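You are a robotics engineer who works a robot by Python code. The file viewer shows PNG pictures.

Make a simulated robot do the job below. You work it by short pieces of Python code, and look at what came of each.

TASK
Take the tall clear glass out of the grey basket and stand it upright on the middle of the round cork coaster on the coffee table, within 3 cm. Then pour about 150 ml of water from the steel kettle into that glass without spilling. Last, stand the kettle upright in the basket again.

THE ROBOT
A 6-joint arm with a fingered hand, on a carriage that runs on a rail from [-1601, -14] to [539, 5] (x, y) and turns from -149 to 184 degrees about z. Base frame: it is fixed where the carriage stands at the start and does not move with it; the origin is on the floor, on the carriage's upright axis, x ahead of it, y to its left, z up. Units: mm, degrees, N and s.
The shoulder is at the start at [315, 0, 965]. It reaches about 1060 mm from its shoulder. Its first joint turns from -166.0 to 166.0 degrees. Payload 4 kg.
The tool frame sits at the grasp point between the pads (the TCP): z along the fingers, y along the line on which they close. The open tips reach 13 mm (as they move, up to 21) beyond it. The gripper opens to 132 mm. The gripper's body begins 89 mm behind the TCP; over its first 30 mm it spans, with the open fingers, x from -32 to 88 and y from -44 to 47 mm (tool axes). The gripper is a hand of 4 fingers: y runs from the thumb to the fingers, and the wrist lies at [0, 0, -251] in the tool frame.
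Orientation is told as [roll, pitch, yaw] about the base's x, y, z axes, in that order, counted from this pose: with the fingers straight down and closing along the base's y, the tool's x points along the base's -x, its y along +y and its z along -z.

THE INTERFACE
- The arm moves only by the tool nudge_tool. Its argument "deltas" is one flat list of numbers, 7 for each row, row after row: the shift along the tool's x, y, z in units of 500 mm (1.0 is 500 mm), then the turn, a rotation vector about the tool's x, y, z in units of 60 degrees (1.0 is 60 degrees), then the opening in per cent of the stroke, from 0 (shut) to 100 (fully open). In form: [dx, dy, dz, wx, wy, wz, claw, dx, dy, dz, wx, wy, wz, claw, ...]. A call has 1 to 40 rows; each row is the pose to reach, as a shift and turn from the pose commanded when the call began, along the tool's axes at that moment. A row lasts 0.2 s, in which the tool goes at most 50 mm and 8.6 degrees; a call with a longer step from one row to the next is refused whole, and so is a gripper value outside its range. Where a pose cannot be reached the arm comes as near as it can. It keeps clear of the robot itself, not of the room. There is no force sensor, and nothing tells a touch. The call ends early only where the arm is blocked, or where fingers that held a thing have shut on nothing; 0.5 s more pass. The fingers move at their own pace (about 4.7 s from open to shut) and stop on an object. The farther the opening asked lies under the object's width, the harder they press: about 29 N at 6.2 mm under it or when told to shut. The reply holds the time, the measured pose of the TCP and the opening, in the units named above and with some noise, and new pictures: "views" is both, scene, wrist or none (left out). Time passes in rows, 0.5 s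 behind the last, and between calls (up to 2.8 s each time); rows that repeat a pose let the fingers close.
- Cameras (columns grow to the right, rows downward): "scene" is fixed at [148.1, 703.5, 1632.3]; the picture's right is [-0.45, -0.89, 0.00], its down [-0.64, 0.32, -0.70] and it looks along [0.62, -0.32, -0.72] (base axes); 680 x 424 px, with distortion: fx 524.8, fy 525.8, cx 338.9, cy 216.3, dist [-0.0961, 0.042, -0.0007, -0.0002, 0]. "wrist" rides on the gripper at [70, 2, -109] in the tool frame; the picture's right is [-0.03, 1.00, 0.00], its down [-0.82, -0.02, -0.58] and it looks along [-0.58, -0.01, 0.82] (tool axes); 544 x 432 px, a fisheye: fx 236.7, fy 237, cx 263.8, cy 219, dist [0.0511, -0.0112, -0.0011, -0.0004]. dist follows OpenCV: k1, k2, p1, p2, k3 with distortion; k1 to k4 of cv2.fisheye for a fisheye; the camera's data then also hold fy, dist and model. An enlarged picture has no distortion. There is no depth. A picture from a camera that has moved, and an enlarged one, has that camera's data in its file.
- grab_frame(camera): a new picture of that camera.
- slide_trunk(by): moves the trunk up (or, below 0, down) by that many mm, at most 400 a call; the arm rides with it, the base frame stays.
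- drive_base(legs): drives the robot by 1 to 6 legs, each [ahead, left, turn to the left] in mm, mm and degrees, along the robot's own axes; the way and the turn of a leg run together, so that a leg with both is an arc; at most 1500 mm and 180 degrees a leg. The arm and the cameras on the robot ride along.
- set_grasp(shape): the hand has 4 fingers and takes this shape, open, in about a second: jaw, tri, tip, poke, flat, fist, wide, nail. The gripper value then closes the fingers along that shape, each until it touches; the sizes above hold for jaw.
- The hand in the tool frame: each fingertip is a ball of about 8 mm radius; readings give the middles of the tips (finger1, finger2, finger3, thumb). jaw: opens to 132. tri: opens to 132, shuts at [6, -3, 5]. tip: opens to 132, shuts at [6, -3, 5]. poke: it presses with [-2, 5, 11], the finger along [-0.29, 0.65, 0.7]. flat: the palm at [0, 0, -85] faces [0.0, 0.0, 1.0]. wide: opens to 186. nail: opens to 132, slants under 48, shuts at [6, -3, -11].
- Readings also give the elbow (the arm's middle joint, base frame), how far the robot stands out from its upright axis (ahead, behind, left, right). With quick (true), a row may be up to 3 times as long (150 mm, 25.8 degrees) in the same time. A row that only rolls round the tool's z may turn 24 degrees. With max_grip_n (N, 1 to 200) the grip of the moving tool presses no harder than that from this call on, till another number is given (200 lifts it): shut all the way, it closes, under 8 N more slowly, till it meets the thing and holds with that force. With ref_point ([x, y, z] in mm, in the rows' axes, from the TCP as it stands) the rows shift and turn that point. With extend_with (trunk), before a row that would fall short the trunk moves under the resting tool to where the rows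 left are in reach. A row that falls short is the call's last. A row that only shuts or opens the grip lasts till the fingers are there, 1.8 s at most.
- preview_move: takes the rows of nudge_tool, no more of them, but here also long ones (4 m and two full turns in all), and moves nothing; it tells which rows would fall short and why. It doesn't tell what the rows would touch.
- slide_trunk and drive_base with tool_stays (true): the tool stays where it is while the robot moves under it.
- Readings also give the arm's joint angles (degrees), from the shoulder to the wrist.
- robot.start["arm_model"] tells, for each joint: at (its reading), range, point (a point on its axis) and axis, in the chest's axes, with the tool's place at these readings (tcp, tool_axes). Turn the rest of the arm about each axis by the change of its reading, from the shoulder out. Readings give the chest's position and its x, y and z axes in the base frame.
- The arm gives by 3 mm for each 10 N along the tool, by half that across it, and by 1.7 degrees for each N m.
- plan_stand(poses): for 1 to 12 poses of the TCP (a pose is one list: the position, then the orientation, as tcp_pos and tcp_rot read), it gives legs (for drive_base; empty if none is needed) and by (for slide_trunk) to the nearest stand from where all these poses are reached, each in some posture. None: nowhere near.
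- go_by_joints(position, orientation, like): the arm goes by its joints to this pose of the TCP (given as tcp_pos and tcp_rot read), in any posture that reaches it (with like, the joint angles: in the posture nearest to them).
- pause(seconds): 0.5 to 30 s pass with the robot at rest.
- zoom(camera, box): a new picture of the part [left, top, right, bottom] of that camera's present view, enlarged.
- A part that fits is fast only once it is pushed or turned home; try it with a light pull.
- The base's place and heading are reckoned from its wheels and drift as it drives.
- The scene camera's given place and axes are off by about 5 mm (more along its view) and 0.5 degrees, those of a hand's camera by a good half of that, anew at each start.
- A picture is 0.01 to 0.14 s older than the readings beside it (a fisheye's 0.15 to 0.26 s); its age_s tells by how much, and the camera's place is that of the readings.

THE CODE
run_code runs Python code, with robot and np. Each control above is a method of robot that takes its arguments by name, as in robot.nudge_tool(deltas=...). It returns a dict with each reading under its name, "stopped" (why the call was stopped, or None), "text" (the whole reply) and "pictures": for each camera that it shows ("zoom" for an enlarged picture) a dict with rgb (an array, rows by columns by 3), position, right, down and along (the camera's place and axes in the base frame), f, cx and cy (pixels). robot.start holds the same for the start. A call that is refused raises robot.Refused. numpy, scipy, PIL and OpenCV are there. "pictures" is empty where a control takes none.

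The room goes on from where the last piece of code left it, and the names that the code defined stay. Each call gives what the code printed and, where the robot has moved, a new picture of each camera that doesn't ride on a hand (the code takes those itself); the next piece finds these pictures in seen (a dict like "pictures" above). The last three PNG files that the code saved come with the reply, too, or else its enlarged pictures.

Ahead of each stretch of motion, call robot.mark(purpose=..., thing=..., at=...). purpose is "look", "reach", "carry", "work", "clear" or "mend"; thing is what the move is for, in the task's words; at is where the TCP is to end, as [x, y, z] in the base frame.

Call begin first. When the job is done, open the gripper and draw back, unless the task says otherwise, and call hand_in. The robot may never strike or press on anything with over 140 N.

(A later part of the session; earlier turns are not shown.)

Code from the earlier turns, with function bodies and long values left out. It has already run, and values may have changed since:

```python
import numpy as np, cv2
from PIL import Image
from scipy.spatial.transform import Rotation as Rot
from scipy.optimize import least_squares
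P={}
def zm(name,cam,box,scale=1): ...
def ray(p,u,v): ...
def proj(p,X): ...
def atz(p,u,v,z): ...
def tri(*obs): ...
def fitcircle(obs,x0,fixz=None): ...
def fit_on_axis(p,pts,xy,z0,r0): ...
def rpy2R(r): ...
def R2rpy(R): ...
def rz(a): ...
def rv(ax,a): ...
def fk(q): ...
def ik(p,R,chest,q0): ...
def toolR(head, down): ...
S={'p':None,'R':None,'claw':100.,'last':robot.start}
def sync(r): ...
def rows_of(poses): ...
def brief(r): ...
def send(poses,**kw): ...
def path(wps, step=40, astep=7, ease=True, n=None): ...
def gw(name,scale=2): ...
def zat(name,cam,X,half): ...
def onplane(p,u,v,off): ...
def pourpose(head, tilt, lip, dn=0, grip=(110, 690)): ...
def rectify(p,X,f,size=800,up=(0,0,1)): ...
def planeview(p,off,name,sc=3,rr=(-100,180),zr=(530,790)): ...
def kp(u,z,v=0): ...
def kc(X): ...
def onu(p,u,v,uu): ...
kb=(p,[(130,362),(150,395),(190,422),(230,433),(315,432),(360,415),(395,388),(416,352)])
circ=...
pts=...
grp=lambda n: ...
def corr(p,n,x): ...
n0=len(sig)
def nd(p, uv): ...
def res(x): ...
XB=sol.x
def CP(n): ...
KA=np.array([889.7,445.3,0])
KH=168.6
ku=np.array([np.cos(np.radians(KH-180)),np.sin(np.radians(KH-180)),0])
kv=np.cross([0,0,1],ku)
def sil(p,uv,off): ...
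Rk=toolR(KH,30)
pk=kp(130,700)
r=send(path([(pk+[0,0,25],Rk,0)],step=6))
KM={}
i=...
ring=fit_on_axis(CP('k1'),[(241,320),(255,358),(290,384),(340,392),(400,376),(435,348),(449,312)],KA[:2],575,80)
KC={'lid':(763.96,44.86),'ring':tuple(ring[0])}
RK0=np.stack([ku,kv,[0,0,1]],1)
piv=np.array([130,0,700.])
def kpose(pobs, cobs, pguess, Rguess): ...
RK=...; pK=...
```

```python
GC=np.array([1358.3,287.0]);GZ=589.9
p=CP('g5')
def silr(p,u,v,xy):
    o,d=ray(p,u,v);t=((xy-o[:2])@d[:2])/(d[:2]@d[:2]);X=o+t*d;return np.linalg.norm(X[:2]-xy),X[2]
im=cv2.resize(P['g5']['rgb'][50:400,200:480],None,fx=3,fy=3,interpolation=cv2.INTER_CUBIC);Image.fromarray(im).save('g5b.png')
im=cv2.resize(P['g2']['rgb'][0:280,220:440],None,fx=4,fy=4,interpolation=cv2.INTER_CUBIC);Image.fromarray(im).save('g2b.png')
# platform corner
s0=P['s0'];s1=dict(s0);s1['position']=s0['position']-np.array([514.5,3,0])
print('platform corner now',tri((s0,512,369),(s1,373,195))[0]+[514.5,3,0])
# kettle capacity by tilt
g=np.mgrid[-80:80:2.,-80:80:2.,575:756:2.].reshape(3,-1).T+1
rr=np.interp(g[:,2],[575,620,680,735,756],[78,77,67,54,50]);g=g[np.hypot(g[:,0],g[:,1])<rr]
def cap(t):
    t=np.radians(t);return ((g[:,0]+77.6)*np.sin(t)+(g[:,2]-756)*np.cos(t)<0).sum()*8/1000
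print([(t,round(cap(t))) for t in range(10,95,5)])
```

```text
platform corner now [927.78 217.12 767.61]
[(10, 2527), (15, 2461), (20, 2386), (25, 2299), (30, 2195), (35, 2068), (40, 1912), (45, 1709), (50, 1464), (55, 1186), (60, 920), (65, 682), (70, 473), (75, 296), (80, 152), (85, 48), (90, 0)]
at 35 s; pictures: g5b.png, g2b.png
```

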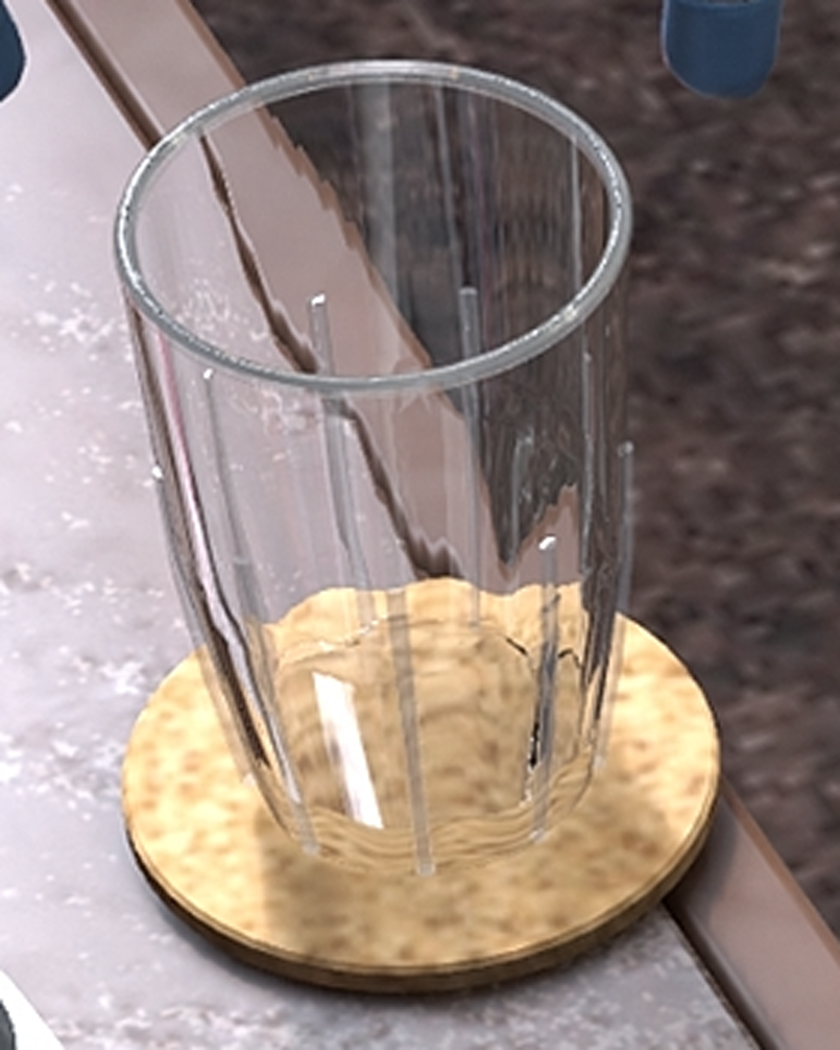

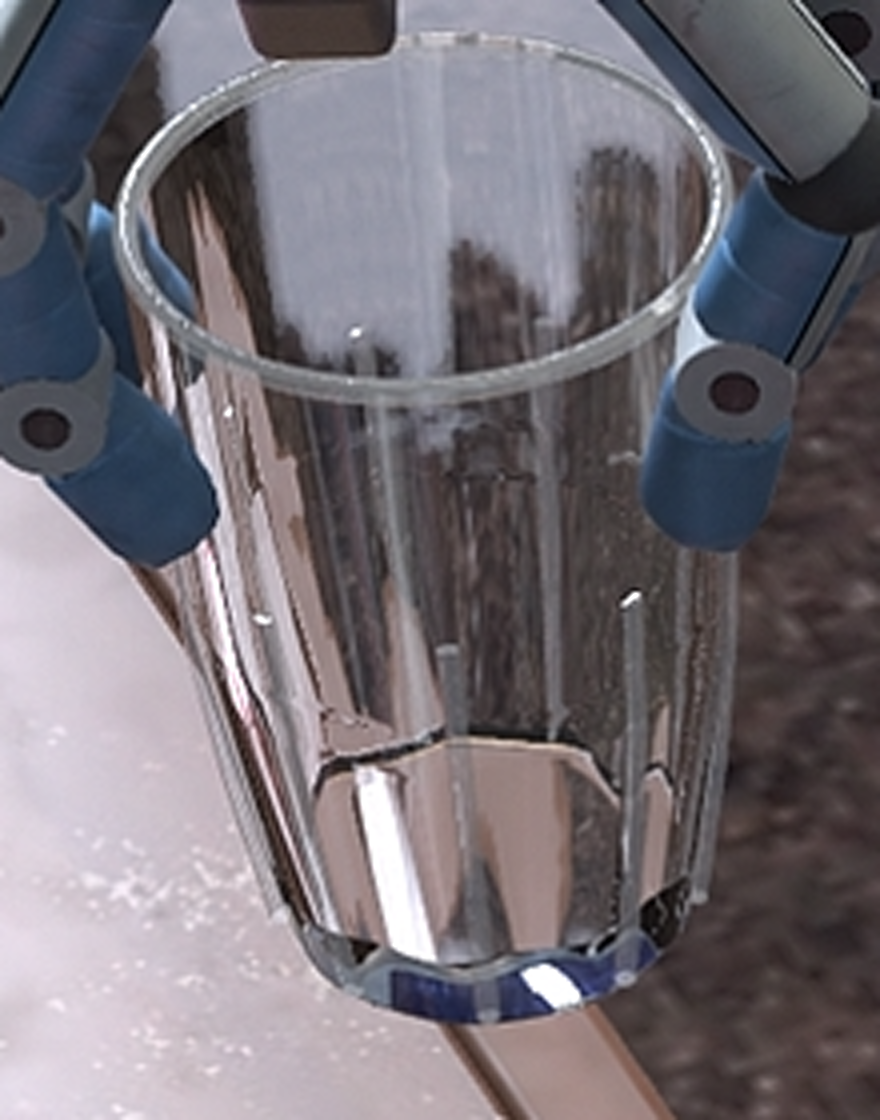

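```python
for L,Rr in zip([(115,250),(135,380),(160,500),(185,610),(215,700),(250,790)],[(633,230),(630,370),(628,480),(620,600),(610,690),(595,775)]):
    a=silr(p,200+L[0]/3,50+L[1]/3,GC);b=silr(p,200+Rr[0]/3,50+Rr[1]/3,GC);print(np.array([(a[0]+b[0])/2,(a[1]+b[1])/2-471.2]))
def setrel(pK,RK):
    S['rel']=(S['R'].T@(pK-S['p']),S['R'].T@RK)
def RKof(head,tilt): return rz(head-180)@rv([0,1,0],-tilt)
def tool_for(m,X,head,tilt):
    R=RKof(head,tilt);pk_=np.array(X,float)-R@(np.array(m,float)-piv)
    Rt=R@S['rel'][1].T;return (pk_-Rt@S['rel'][0],Rt,0)
setrel(pK,RK)
PH=95.;hd=np.array([np.cos(np.radians(PH)),np.sin(np.radians(PH))])
def lip_at(t):
    d=np.interp(t,[20,40,90],[8,25,25]);h=np.interp(t,[20,30,40,50,60,70,80,90],[85,65,50,38,30,24,20,18])
    return np.r_[GC+hd*(d-41),GZ+h]
foot=[0,0,552]
wps=[tool_for(foot,[893,447,655],KH,1),tool_for(foot,[965,405,685],KH-10,0),tool_for(foot,[1170,205,650],128,3),tool_for(foot,[1320,112,555],103,12),tool_for(KM['sp'],lip_at(25),PH,25)]
ps=path(wps,step=30,astep=4.5);print(len(ps))
# clearance of kettle body to glass, platform corner and table
th=np.linspace(0,2*np.pi,36,endpoint=False)
body=np.concatenate([np.stack([r_*np.cos(th),r_*np.sin(th),z_+0*th],1) for z_,r_ in [(552,81),(580,81),(620,80),(650,76),(680,70),(710,63),(745,56),(765,47)]]+[np.array([[-77.6,0,756],[-74,0,720]])])
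def kpts(pose):
    pt,Rt,_=pose;return pt+Rt@S['rel'][0]+(body-piv)@(Rt@S['rel'][1]).T
def clear(pose):
    X=kpts(pose)
    dg=np.hypot(np.maximum(0,np.linalg.norm(X[:,:2]-GC,axis=1)-41.5),np.maximum(0,X[:,2]-GZ-1)).min()
    box=lambda lo,hi: np.linalg.norm(np.maximum(0,np.maximum(np.array(lo)-X,X-np.array(hi))),axis=1).min()
    return dg,box([600,-220,700],[935,220,780]),box([1080,215,0],[2100,760,505]),box([760,335,0],[1035,690,630])
print(np.array([clear(q) for q in ps])[::2])
print(robot.preview_move(deltas=rows_of(ps))['text'])
```

```text
[ 41.24 116.46]
[39.82 88.24]
[38.13 63.55]
[35.76 38.35]
[32.75 18.14]
[28.9  -1.88]
35
[[359.89 153.77 118.87   0.  ]
 [361.96 151.32 131.24   0.  ]
 [366.8  147.08 155.95   0.  ]
 [375.06 147.15 183.98  22.48]
 [347.83 132.87 187.98  45.47]
 [294.57 102.17 181.75  54.56]
 [248.54  82.03 176.89  50.65]
 [204.72  74.29 170.53  44.42]
 [165.5   85.15 161.68  36.49]
 [131.22 114.76 151.39  61.84]
 [100.89 155.02 139.86 110.15]
 [ 66.38 204.62 109.35 168.91]
 [ 54.76 257.43  69.49 224.75]
 [ 50.02 306.44  42.06 269.46]
 [ 46.27 337.32  36.6  293.24]
 [ 39.31 357.02  32.41 304.59]
 [ 30.85 368.07  28.56 309.77]
 [ 27.56 371.64  27.62 311.21]]
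every row is in reach
fingertips at the last pose, as now bent (base frame): [[1388.0, 70.0, 710.0], [1397.0, 41.0, 689.0], [1359.0, 38.0, 689.0], [1359.0, 67.0, 712.0]]
at 35 s; pictures: scene
```

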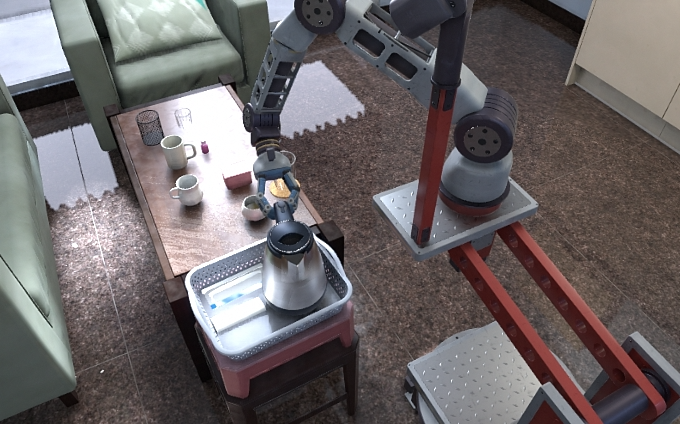

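```python
zm('wo_t','wrist',[175,0,350,150])
def shift(a,b,box):
    l,t,r_,bt=box;A=cv2.cvtColor(P[a]['rgb'],cv2.COLOR_RGB2GRAY)[t:bt,l:r_];B=cv2.cvtColor(P[b]['rgb'],cv2.COLOR_RGB2GRAY)
    m=cv2.matchTemplate(B,A,cv2.TM_CCOEFF_NORMED);_,v,_,loc=cv2.minMaxLoc(m);return loc[0]-l,loc[1]-t,round(v,2)
sh=shift('wn_t','wo_t',(130,90,430,220));print(sh)
assert abs(sh[1])<6
ps=path(wps,step=30,astep=4.5,n=40)
robot.mark(purpose='carry',thing='steel kettle',at=[float(x) for x in ps[-1][0]])
r=send(ps);print(r['fingertips'],S['p'],R2rpy(S['R']))
gw('wp');zm('wp_t','wrist',[175,0,350,150]);zm('k4','scene',[255,85,385,205])
```

```text
wo_t 2.16 times; it has an f, cx and cy of its own (544, 544, 3) 512.3 276.4 689.0
(0, 0, 1.0)
t 42.8 pos [1376.9, 50.9, 703.2] rot [0.1, 38.8, -84.4] w 20.1 stopped None q [10.5, 50.1, 0.0, 100.4, 48.4, 53.7, -54.4]
[[17.7, 13.1, 3.0], [-18.1, 19.0, 2.4], [-18.3, -18.6, 3.7], [18.0, -15.1, 4.5]] [1376.38   49.94  702.52] [  0.5   39.01 -84.29]
wp_t 2.16 times; it has an f, cx and cy of its own (544, 544, 3) 512.3 276.4 689.0
k4 3.50 times; it has an f, cx and cy of its own (423, 680, 3) 1839.4 406.8 462.8
at 43 s; pictures: scene, wp.png, wp_t.png, k4.png
```

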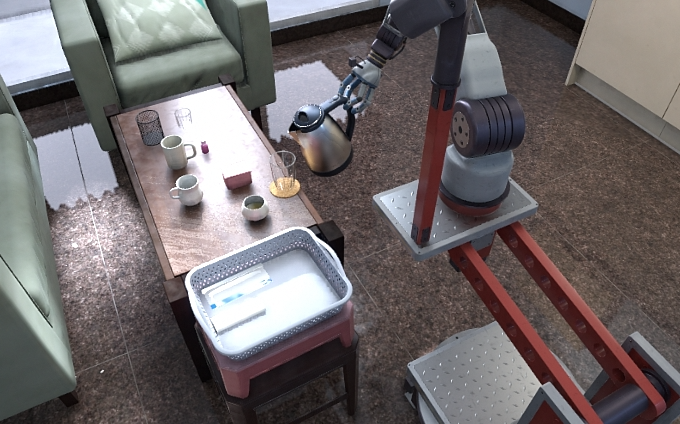

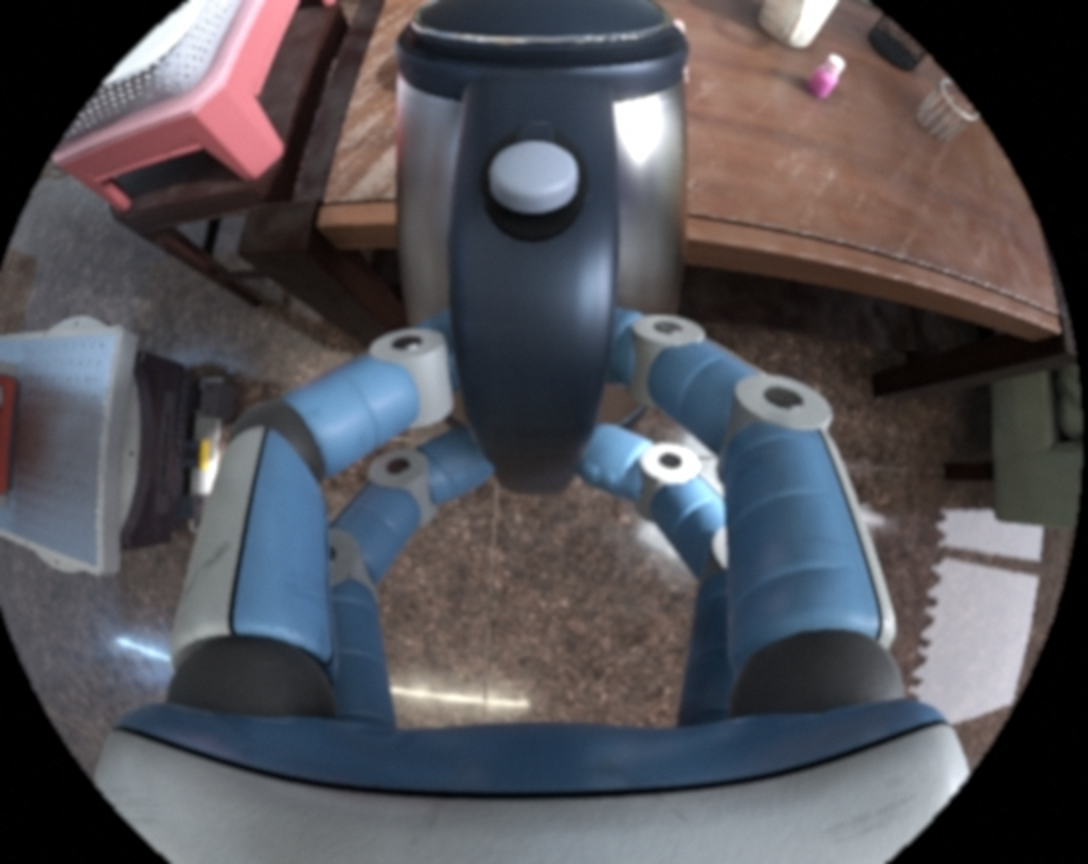

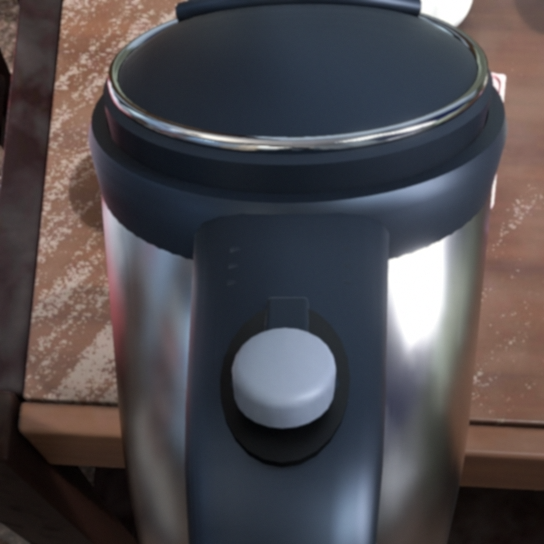

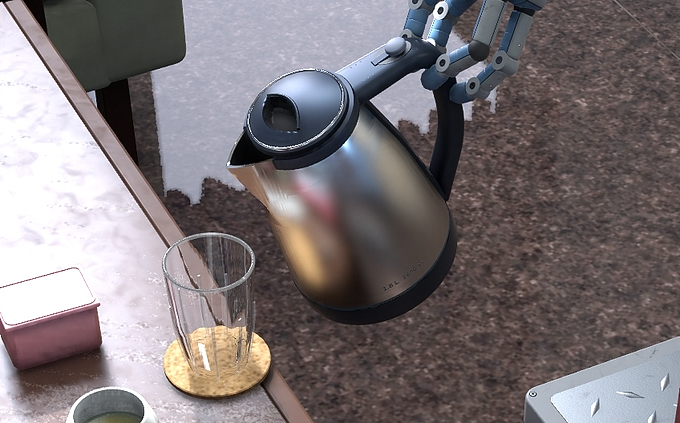

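```python
pK,RK=kpose([('sp','k4',227,166),('knob','k4',396,46),('e1','wp_t',234,250),('e3','wp_t',231,283),('knob','wp_t',284,377)],
 [('lid','k4',[(247,125),(260,96),(305,70),(335,76),(346,100),(330,132),(287,152),(258,145)]),('ring','k4',[(297,285),(320,304),(350,309),(400,294),(435,262),(449,225)]),
  ('lid','wp_t',[(150,34),(112,75),(135,115),(200,138),(290,144),(390,131),(460,102),(483,70),(450,30)])],np.array(r['tcp_pos']),RKof(PH,25))
print(lip_at(25))
zm('g6','scene',[250,118,320,200])
```

```text
kettle pivot [1377.23   46.99  705.96] head 93.1 roll 1.5 tilt 22.6 spout [1366.69  259.95  678.08] cost 13.4
[1360.81  258.36  664.9 ]
g6 5.14 times; it has an f, cx and cy of its own (423, 680, 3) 2696.7 618.2 506.9
at 43 s; pictures: g6.png
```

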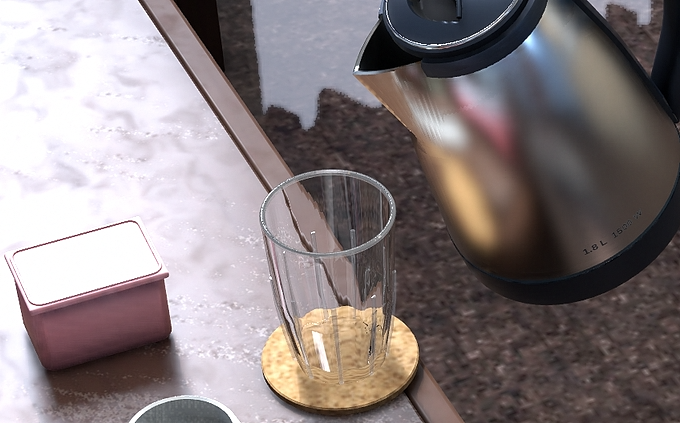

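```python
setrel(pK,RK)
zi=np.arange(8,119,.5);ri_=np.interp(zi,[0,18,38,63,88,118],[28.9,32.2,35.2,37.7,39.8,41.3])-2.7
Vi=np.cumsum(np.pi*ri_**2*.5)/1000
print({v:round(float(np.interp(v,Vi,zi)),1) for v in (25,50,75,100,125,150,175,200)},Vi[-1])
def pose_t(t): return tool_for(KM['sp'],lip_at(t),PH,t)
print(np.array([[t,*clear(pose_t(t))] for t in (30,38,45,55,65,75,85)]))
ps=path([pose_t(30),pose_t(38)],step=20,astep=2.5)
robot.mark(purpose='work',thing='pour water from the steel kettle into the glass',at=[float(x) for x in pose_t(65)[0]])
r=send(ps);print(r['fingertips']);T=38
zm('wq_t','wrist',[175,0,350,150]);zm('k5','scene',[255,75,385,205]);zm('g7','scene',[250,118,320,200])
```

```text
{25: 17.3, 50: 26.1, 75: 34.2, 100: 41.7, 125: 48.9, 150: 55.8, 175: 62.4, 200: 68.8} 416.8575787950756
[[ 30.    27.7  371.7   35.76 309.82]
 [ 38.    25.77 370.79  39.91 305.16]
 [ 45.    20.16 369.94  49.12 302.58]
 [ 55.    16.42 367.36  66.25 299.33]
 [ 65.    16.5  364.47  79.54 295.86]
 [ 75.    18.31 361.16  93.37 292.15]
 [ 85.    17.98 358.06 103.88 287.83]]
t 45.0 pos [1376.3, 76.0, 722.4] rot [-1.9, 23.9, -83.9] w 20.3 stopped None q [2.4, 44.0, 0.0, 102.1, 34.0, 45.1, -35.8]
[[17.7, 13.1, 3.0], [-18.7, 19.3, 4.2], [-18.3, -18.6, 3.7], [17.7, -13.6, 4.1]]
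wq_t 2.16 times; it has an f, cx and cy of its own (544, 544, 3) 512.3 276.4 689.0
k5 3.23 times; it has an f, cx and cy of its own (423, 680, 3) 1696.7 401.7 459.8
g7 5.14 times; it has an f, cx and cy of its own (423, 680, 3) 2696.7 618.2 506.9
at 45 s; pictures: scene, wq_t.png, k5.png, g7.png
```

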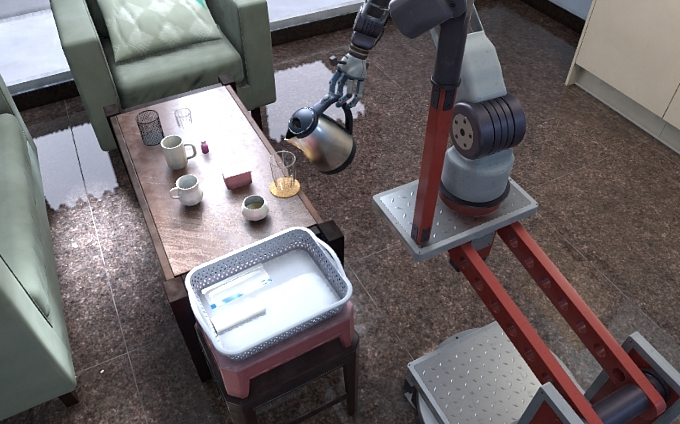

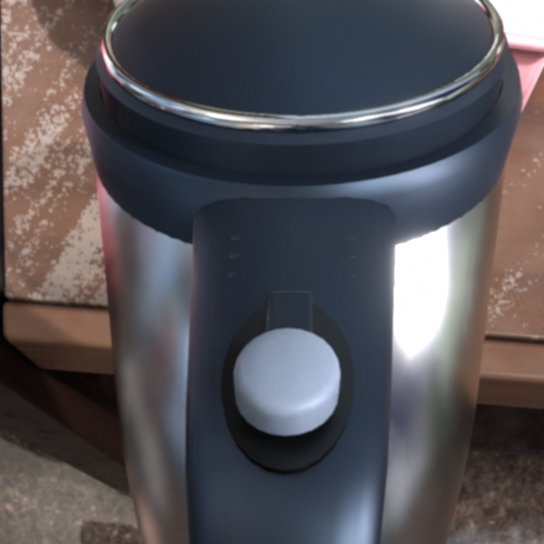

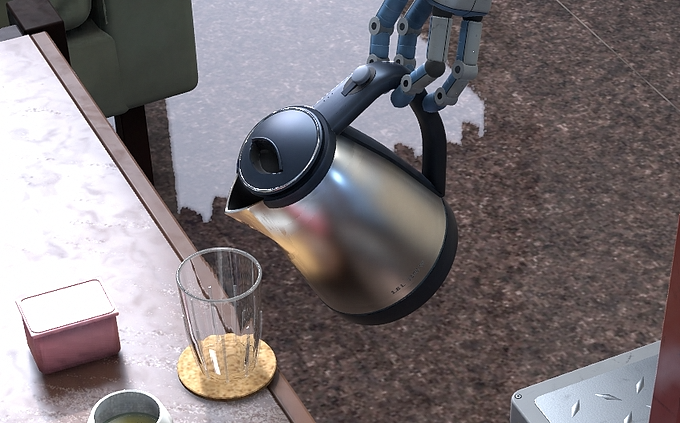

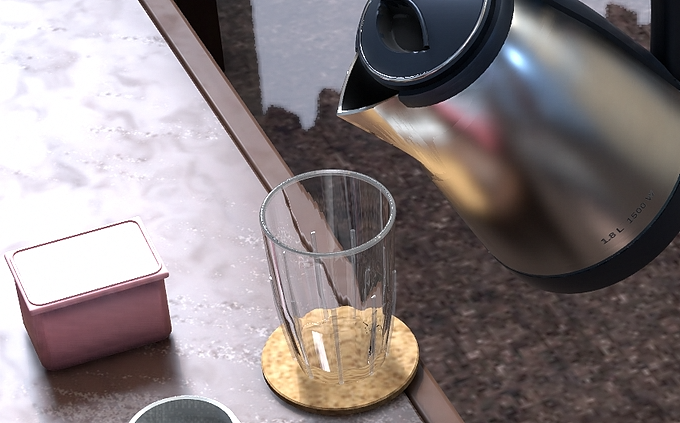

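```python
pK,RK=kpose([('sp','k5',225,211),('sp','g7',337,114),('knob','k5',363,73),('e1','wq_t',236,238),('e3','wq_t',232,275),('d1','wq_t',352,239),('d3','wq_t',352,276),('knob','wq_t',287,381)],
 [('lid','k5',[(239,165),(252,130),(295,107),(316,117),(322,140),(305,174),(270,192),(247,186)]),('ring','k5',[(335,311),(360,315),(400,300),(430,270),(445,230),(443,205)]),
  ('lid','wq_t',[(125,8),(105,42),(130,85),(200,115),(290,124),(400,110),(470,78),(500,40),(488,6)])],np.array(r['tcp_pos']),RKof(PH,36))
print(lip_at(38),S['p'],R2rpy(S['R']))
```

```text
kettle pivot [1377.1    71.16  727.59] head 94.4 roll 0.7 tilt 34.3 spout [1362.68  273.76  656.94] cost 22.3
[1359.84  269.37  642.9 ] [1375.9    73.87  722.38] [ -1.84  23.65 -83.83]
at 45 s; pictures: none, as the robot has not moved
```

```python
def refit_done(pK,RK):
    global T0,REL0
    setrel(pK,RK);REL0=S['rel'];T0=-Rot.from_matrix(RK).as_euler('ZXY',degrees=True)[2]
refit_done(pK,RK);SB=0.25
def pose_t(t):
    S['rel']=(REL0[0],REL0[1]@rv([0,1,0],SB*(t-T0)))
    return tool_for(KM['sp'],lip_at(t),PH,t)
GB=[250,118,320,200]
def gz(name):
    P[name]=robot.zoom(camera='scene',box=GB)['pictures']['zoom'];return P[name]['rgb']
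def gdiff(a,b):
    A=cv2.GaussianBlur(P[a]['rgb'].astype(np.float32),(0,0),1.2);B=cv2.GaussianBlur(P[b]['rgb'].astype(np.float32),(0,0),1.2)
    B*=A[200:380,270:395].mean()/B[200:380,270:395].mean()
    D=np.abs(A-B).max(2);return int((D[180:245,280:380]>20).sum()),int((D[300:380,300:380]>20).sum())
print(gdiff('g6','g7'))
r=send(path([pose_t(43)],step=20,astep=2.2));print(r['fingertips']);T=43
zm('wr_t','wrist',[175,0,350,150]);zm('k6','scene',[255,75,385,205]);zm('g8','scene',GB);print(gdiff('g7','g8'))
```

```text
(0, 0)
t 47.1 pos [1373.9, 83.9, 731.2] rot [-2.9, 13.0, -83.9] w 20.7 stopped None q [-3.1, 41.4, 0.0, 102.5, 19.5, 41.4, -19.0]
[[19.4, 11.0, 2.5], [-17.6, 19.7, 3.7], [-18.3, -17.2, 3.7], [18.2, -12.0, 3.2]]
wr_t 2.16 times; it has an f, cx and cy of its own (544, 544, 3) 512.3 276.4 689.0
k6 3.23 times; it has an f, cx and cy of its own (423, 680, 3) 1696.7 401.7 459.8
g8 5.14 times; it has an f, cx and cy of its own (423, 680, 3) 2696.7 618.2 506.9
(0, 0)
at 47 s; pictures: scene, wr_t.png, k6.png, g8.png
```

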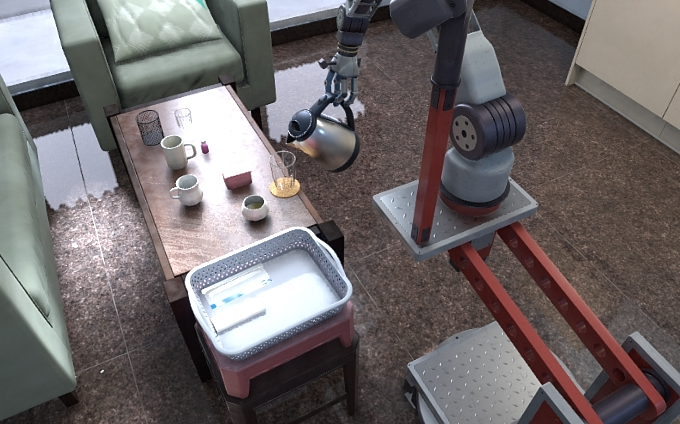

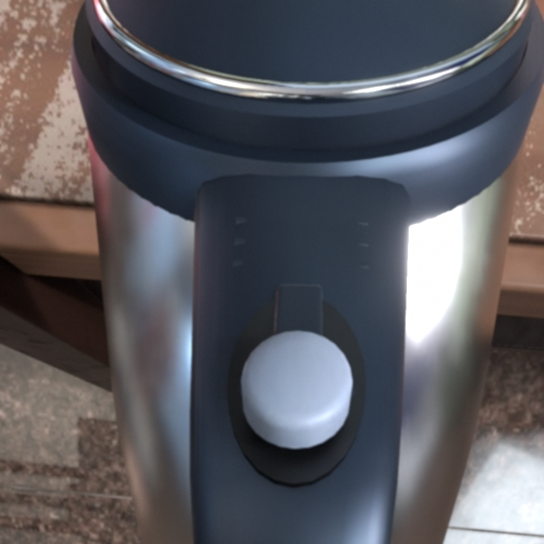

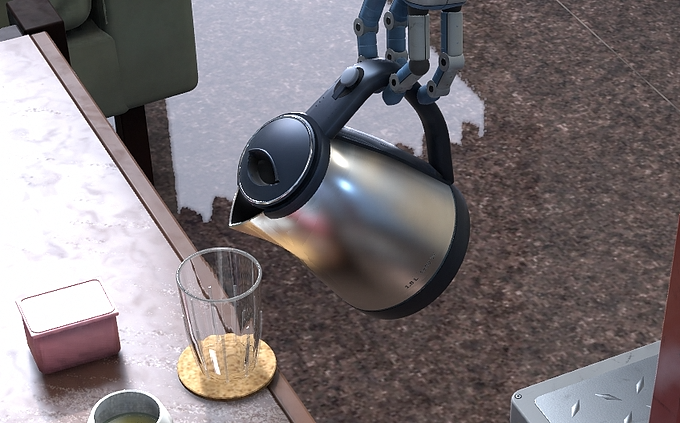

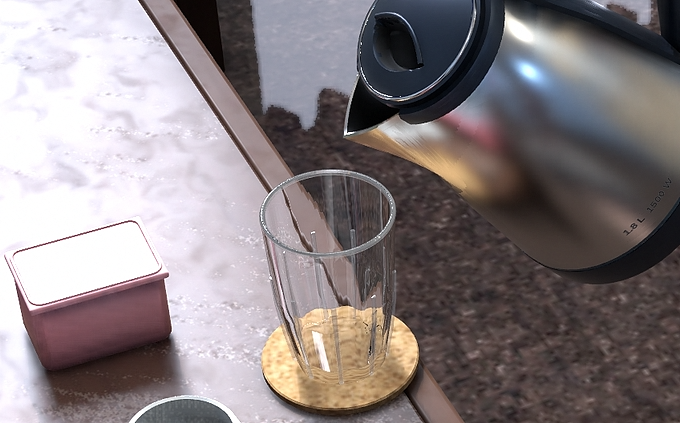

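```python
pK,RK=kpose([('sp','k6',230,226),('sp','g8',345,137),('knob','k6',351,76),('e1','wr_t',242,221),('e3','wr_t',238,264),('d1','wr_t',364,223),('d3','wr_t',365,266),('knob','wr_t',297,389)],
 [('lid','k6',[(239,180),(250,142),(290,114),(308,122),(313,145),(297,182),(262,205),(245,199)]),('ring','k6',[(365,309),(410,295),(440,260),(455,220),(452,190)]),
  ('lid','wr_t',[(100,8),(140,50),(210,79),(300,91),(400,83),(480,52),(525,8)])],np.array(r['tcp_pos']),RKof(PH,41))
print(lip_at(43),S['p'],R2rpy(S['R']))
gw('wr');zm('h1','scene',[305,65,375,135]);zm('wr_h','wrist',[175,120,355,300])
```

```text
kettle pivot [1377.18   81.36  739.2 ] head 94.4 roll -0.8 tilt 42.5 spout [1361.46  271.74  640.45] cost 25.6
[1359.69  271.06  636.3 ] [1374.79   83.32  731.21] [ -2.94  12.81 -83.65]
h1 5.98 times; it has an f, cx and cy of its own (423, 680, 3) 3135.7 333.2 908.9
wr_h 2.74 times; it has an f, cx and cy of its own (544, 544, 3) 648.9 267.9 301.4
at 47 s; pictures: wr.png, h1.png, wr_h.png
```

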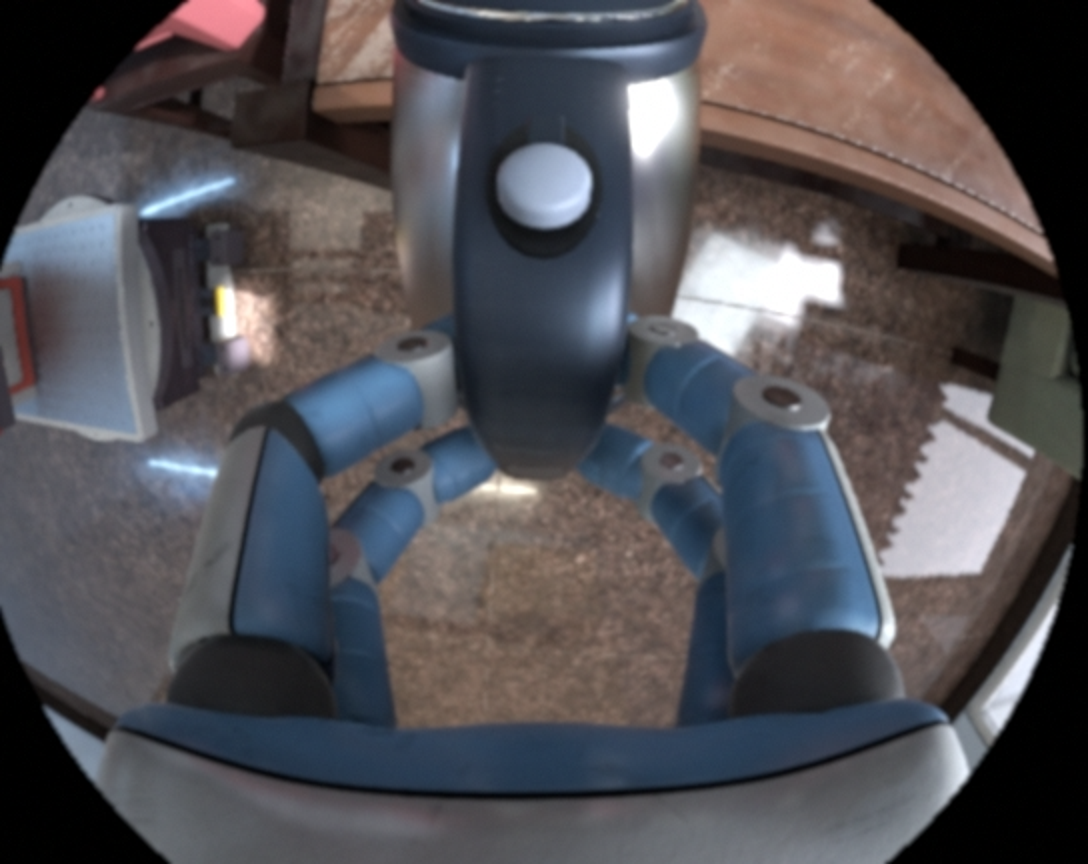

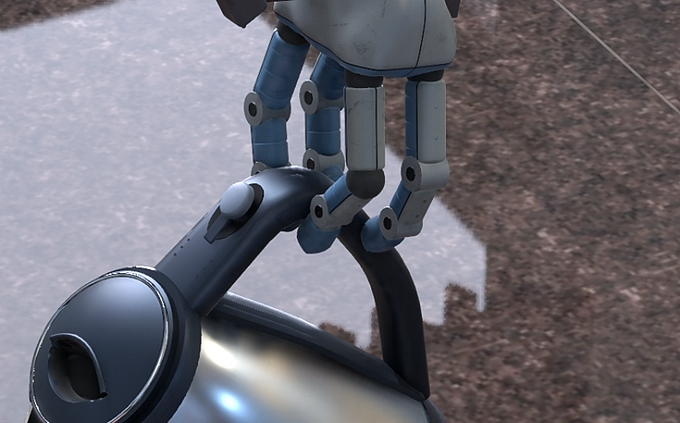

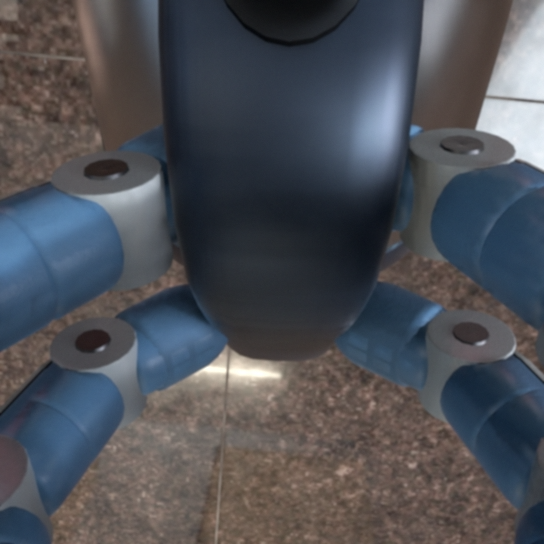

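```python
refit_done(pK,RK);SB=0.3
def steps(ts,ref):
    global r,T
    for t in ts:
        a=(S['p'],S['R']);b=pose_t(t)
        r=send(path([b],n=3,ease=False));T=t
        gz('gc');d=gdiff(ref,'gc');print('   tilt',t,'diff',d,r['fingertips'])
        if d[0]>15 or d[1]>15 or r['stopped']: break
        if abs(r['fingertips'][1][1]-r['fingertips'][2][1])<30: print('lower fingers slipping');break
steps([46,49,51.5],'g8')
zm('ws_t','wrist',[175,0,365,150]);zm('k7','scene',[255,75,385,205]);zm('g9','scene',GB)
```

```text
t 48.1 pos [1373.9, 89.5, 736.1] rot [-2.0, 8.4, -83.0] w 19.9 stopped None q [-5.7, 40.3, 0.0, 103.4, 13.2, 39.4, -12.1]
   tilt 46 diff (0, 0) [[18.4, 10.2, 2.0], [-17.6, 19.7, 3.7], [-18.3, -17.2, 3.7], [18.6, -9.8, 2.8]]
t 49.1 pos [1373.7, 95.9, 741.6] rot [-2.5, 4.1, -83.1] w 19.9 stopped None q [-8.2, 39.7, 0.0, 103.0, 6.6, 39.9, -4.4]
   tilt 49 diff (0, 0) [[18.0, 8.2, 1.3], [-17.6, 19.7, 3.7], [-18.3, -17.2, 3.7], [17.9, -9.4, 2.5]]
t 50.2 pos [1372.5, 99.6, 746.8] rot [-2.3, 1.2, -83.0] w 18.8 stopped None q [-10.1, 39.1, 0.0, 102.9, 2.0, 40.3, 1.2]
   tilt 51.5 diff (2, 0) [[17.8, 5.9, 1.4], [-17.6, 19.7, 3.7], [-17.9, -16.1, 4.2], [17.3, -9.2, 2.3]]
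ws_t 1.97 times; it has an f, cx and cy of its own (544, 544, 3) 465.8 251.3 657.6
k7 3.23 times; it has an f, cx and cy of its own (423, 680, 3) 1696.7 401.7 459.8
g9 5.14 times; it has an f, cx and cy of its own (423, 680, 3) 2696.7 618.2 506.9
at 50 s; pictures: scene, ws_t.png, k7.png, g9.png
```

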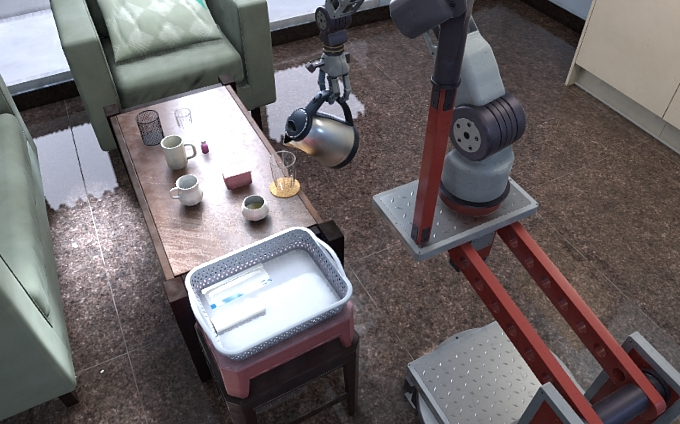

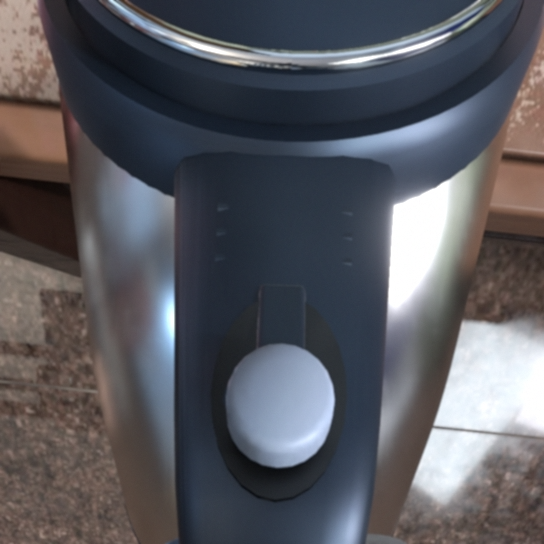

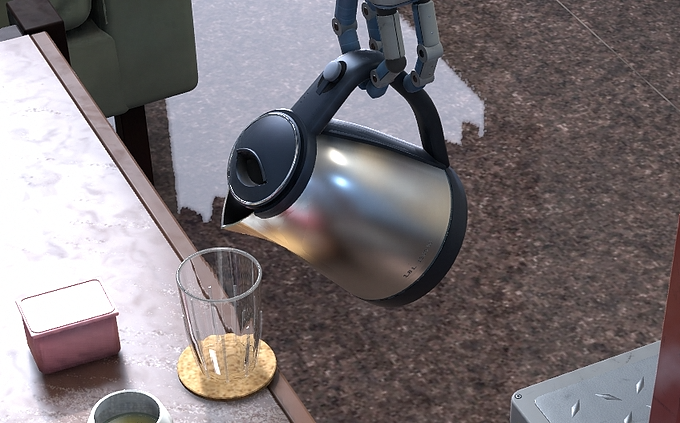

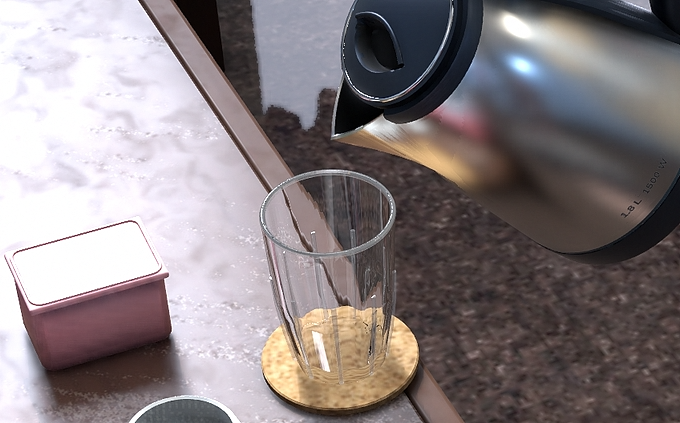

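```python
pK,RK=kpose([('sp','k7',222,227),('sp','g9',332,138),('knob','k7',334,71),('e1','ws_t',224,208),('e3','ws_t',219,258),('d1','ws_t',348,213),('d3','ws_t',347,263),('knob','ws_t',280,405)],
 [('lid','k7',[(229,178),(240,138),(277,110),(293,118),(299,142),(285,180),(250,205),(235,198)]),('ring','k7',[(368,300),(405,287),(435,255),(451,212),(447,180)]),
  ('lid','ws_t',[(112,5),(160,34),(220,53),(300,61),(380,54),(440,34),(486,6)])],np.array(r['tcp_pos']),RKof(PH,47))
print(lip_at(T),S['p'],R2rpy(S['R']))
def tipsK(r,pK,RK):
    Rt=rpy2R(r['tcp_rot']);return np.array([RK.T@(np.array(r['tcp_pos'])+Rt@np.array(t)-pK)+piv for t in r['fingertips']])
print(tipsK(r,pK,RK))
zm('h2','scene',[300,65,370,135]);zm('ws_h','wrist',[175,120,355,300])
```

```text
kettle pivot [1374.75   96.53  754.54] head 94.0 roll -0.1 tilt 46.7 spout [1361.99  279.21  641.81] cost 18.9
[1359.69  271.06  626.7 ] [1372.37   98.81  745.93] [ -2.52   1.05 -82.88]
[[108.83   2.89 709.38]
 [129.93  18.43 681.77]
 [132.05 -17.3  680.74]
 [109.46 -12.19 708.2 ]]
h2 5.98 times; it has an f, cx and cy of its own (423, 680, 3) 3135.7 363.3 908.9
ws_h 2.74 times; it has an f, cx and cy of its own (544, 544, 3) 648.9 267.9 301.4
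at 50 s; pictures: h2.png, ws_h.png
```

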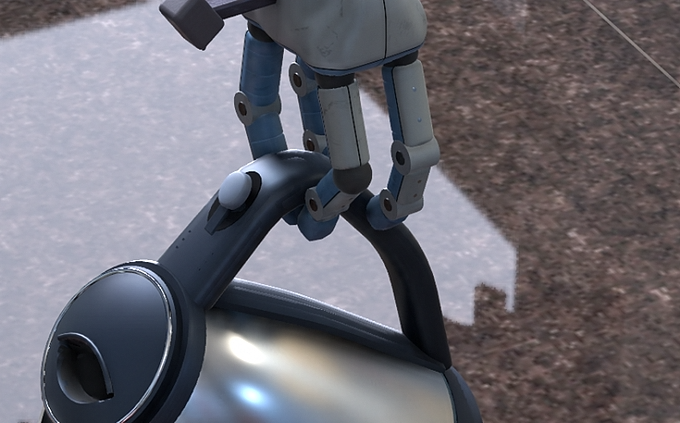

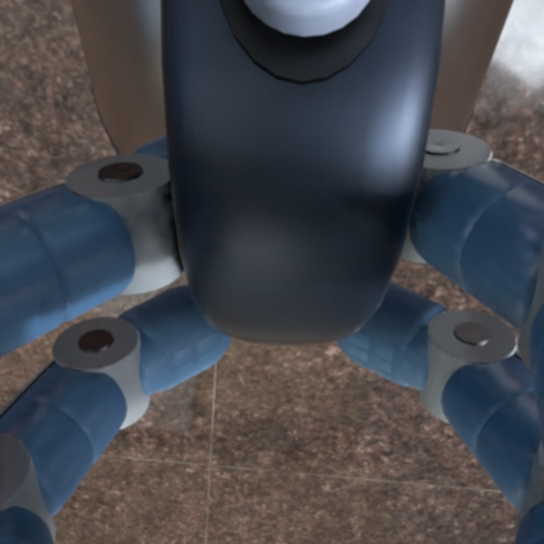

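```python
refit_done(pK,RK);SB=0.15
steps([49.5,52,54.3],'g9')
zm('wt_t','wrist',[175,0,365,150]);zm('k8','scene',[255,75,385,205]);zm('g10','scene',GB)
```

```text
t 51.3 pos [1371.6, 96.1, 741.8] rot [-2.5, -2.2, -81.7] w 18.0 stopped None q [-11.2, 39.6, 0.0, 102.8, -3.1, 40.3, 5.0]
   tilt 49.5 diff (0, 0) [[18.3, 6.2, 0.2], [-17.6, 19.7, 3.7], [-17.9, -16.1, 4.2], [17.8, -8.2, 0.6]]
t 52.3 pos [1372.5, 102.3, 746.3] rot [-2.9, -5.0, -81.7] w 16.6 stopped None q [-13.0, 39.4, 0.0, 102.4, -7.2, 41.6, 10.0]
   tilt 52 diff (0, 0) [[18.4, 6.2, 1.2], [-17.6, 19.7, 3.7], [-17.9, -16.1, 4.2], [18.0, -8.4, 1.4]]
t 53.2 pos [1371.2, 106.9, 750.7] rot [-2.7, -7.4, -81.9] w 16.5 stopped None q [-14.6, 39.1, 0.0, 102.0, -10.6, 42.7, 14.3]
   tilt 54.3 diff (0, 0) [[18.4, 6.2, 1.2], [-17.6, 19.7, 3.7], [-17.9, -16.1, 4.2], [18.0, -8.4, 1.4]]
wt_t 1.97 times; it has an f, cx and cy of its own (544, 544, 3) 465.8 251.3 657.6
k8 3.23 times; it has an f, cx and cy of its own (423, 680, 3) 1696.7 401.7 459.8
g10 5.14 times; it has an f, cx and cy of its own (423, 680, 3) 2696.7 618.2 506.9
at 53 s; pictures: scene, wt_t.png, k8.png, g10.png
```

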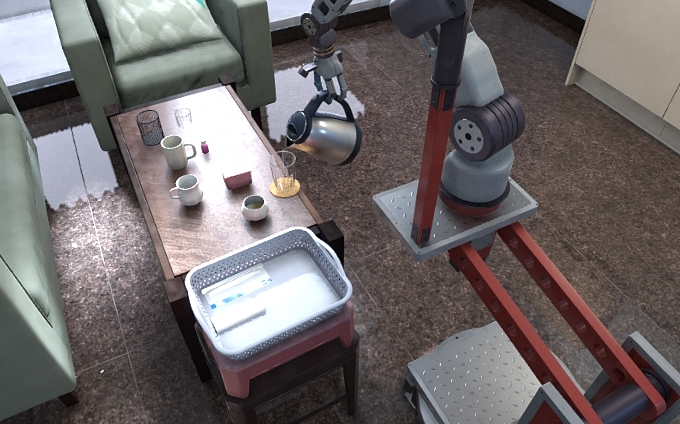

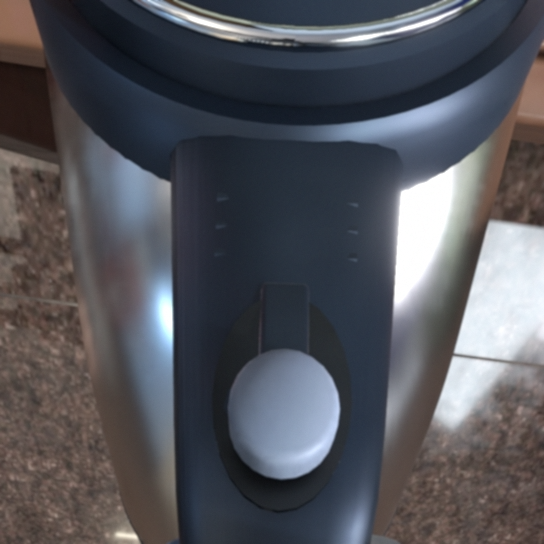

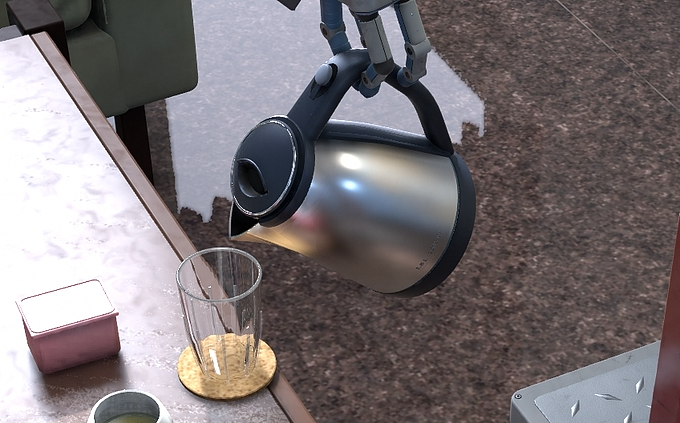

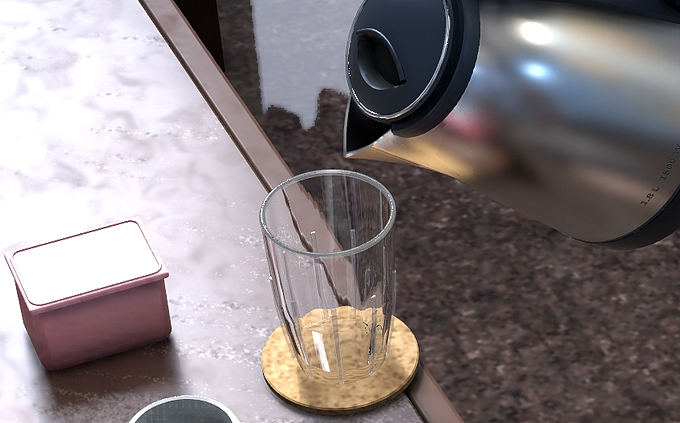

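```python
pK,RK=kpose([('sp','k8',230,238),('sp','g10',345,157),('knob','k8',325,74),('e1','wt_t',223,198),('e3','wt_t',219,253),('d1','wt_t',353,205),('d3','wt_t',353,259),('knob','wt_t',284,413)],
 [('lid','k8',[(233,185),(243,145),(275,118),(290,128),(296,155),(283,193),(255,217),(239,208)]),('ring','k8',[(385,293),(418,280),(443,248),(458,205),(452,165)]),
  ('lid','wt_t',[(148,5),(200,25),(250,35),(310,38),(370,33),(420,22),(465,4)])],np.array(r['tcp_pos']),RKof(PH,53))
print(lip_at(T));print(tipsK(r,pK,RK))
refit_done(pK,RK);SB=0.25
assert 50<T0<56
steps([T0+2.3,T0+4.6,T0+6.9],'g10')
zm('wu_t','wrist',[175,0,365,150]);zm('k9','scene',[255,75,385,205]);zm('g11','scene',GB)
```

```text
kettle pivot [1374.51  105.5   761.68] head 94.9 roll -0.9 tilt 53.5 spout [1358.26  273.39  628.29] cost 32.1
[1359.69  271.06  624.46]
[[106.18   2.18 707.3 ]
 [128.62  17.53 680.  ]
 [130.41 -18.21 678.64]
 [107.1  -12.38 706.55]]
t 54.1 pos [1370.0, 110.3, 752.5] rot [-2.0, -10.3, -81.9] w 16.3 stopped None q [-16.1, 39.3, 0.0, 102.0, -14.6, 43.2, 18.9]
   tilt 55.77172412650524 diff (0, 0) [[17.9, 5.1, 1.4], [-17.6, 19.7, 3.7], [-17.9, -16.1, 4.2], [18.0, -8.4, 1.4]]
t 55.2 pos [1368.8, 115.5, 757.6] rot [-1.9, -13.4, -82.1] w 15.5 stopped None q [-18.0, 39.2, 0.0, 101.5, -18.4, 45.0, 23.7]
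   tilt 58.071724126505245 diff (0, 0) [[17.8, 4.8, 3.3], [-17.6, 19.7, 3.7], [-17.9, -16.1, 4.2], [17.7, -6.5, 1.8]]
t 56.6 pos [1369.4, 121.1, 762.1] rot [-2.6, -16.1, -81.8] w 13.9 stopped None q [-19.6, 39.6, 0.0, 100.4, -20.9, 47.6, 26.7]
   tilt 60.37172412650524 diff (0, 0) [[17.8, 4.8, 3.3], [-17.6, 19.7, 3.7], [-17.9, -16.1, 4.2], [19.3, -7.3, 2.0]]
wu_t 1.97 times; it has an f, cx and cy of its own (544, 544, 3) 465.8 251.3 657.6
k9 3.23 times; it has an f, cx and cy of its own (423, 680, 3) 1696.7 401.7 459.8
g11 5.14 times; it has an f, cx and cy of its own (423, 680, 3) 2696.7 618.2 506.9
at 57 s; pictures: scene, wu_t.png, k9.png, g11.png
```

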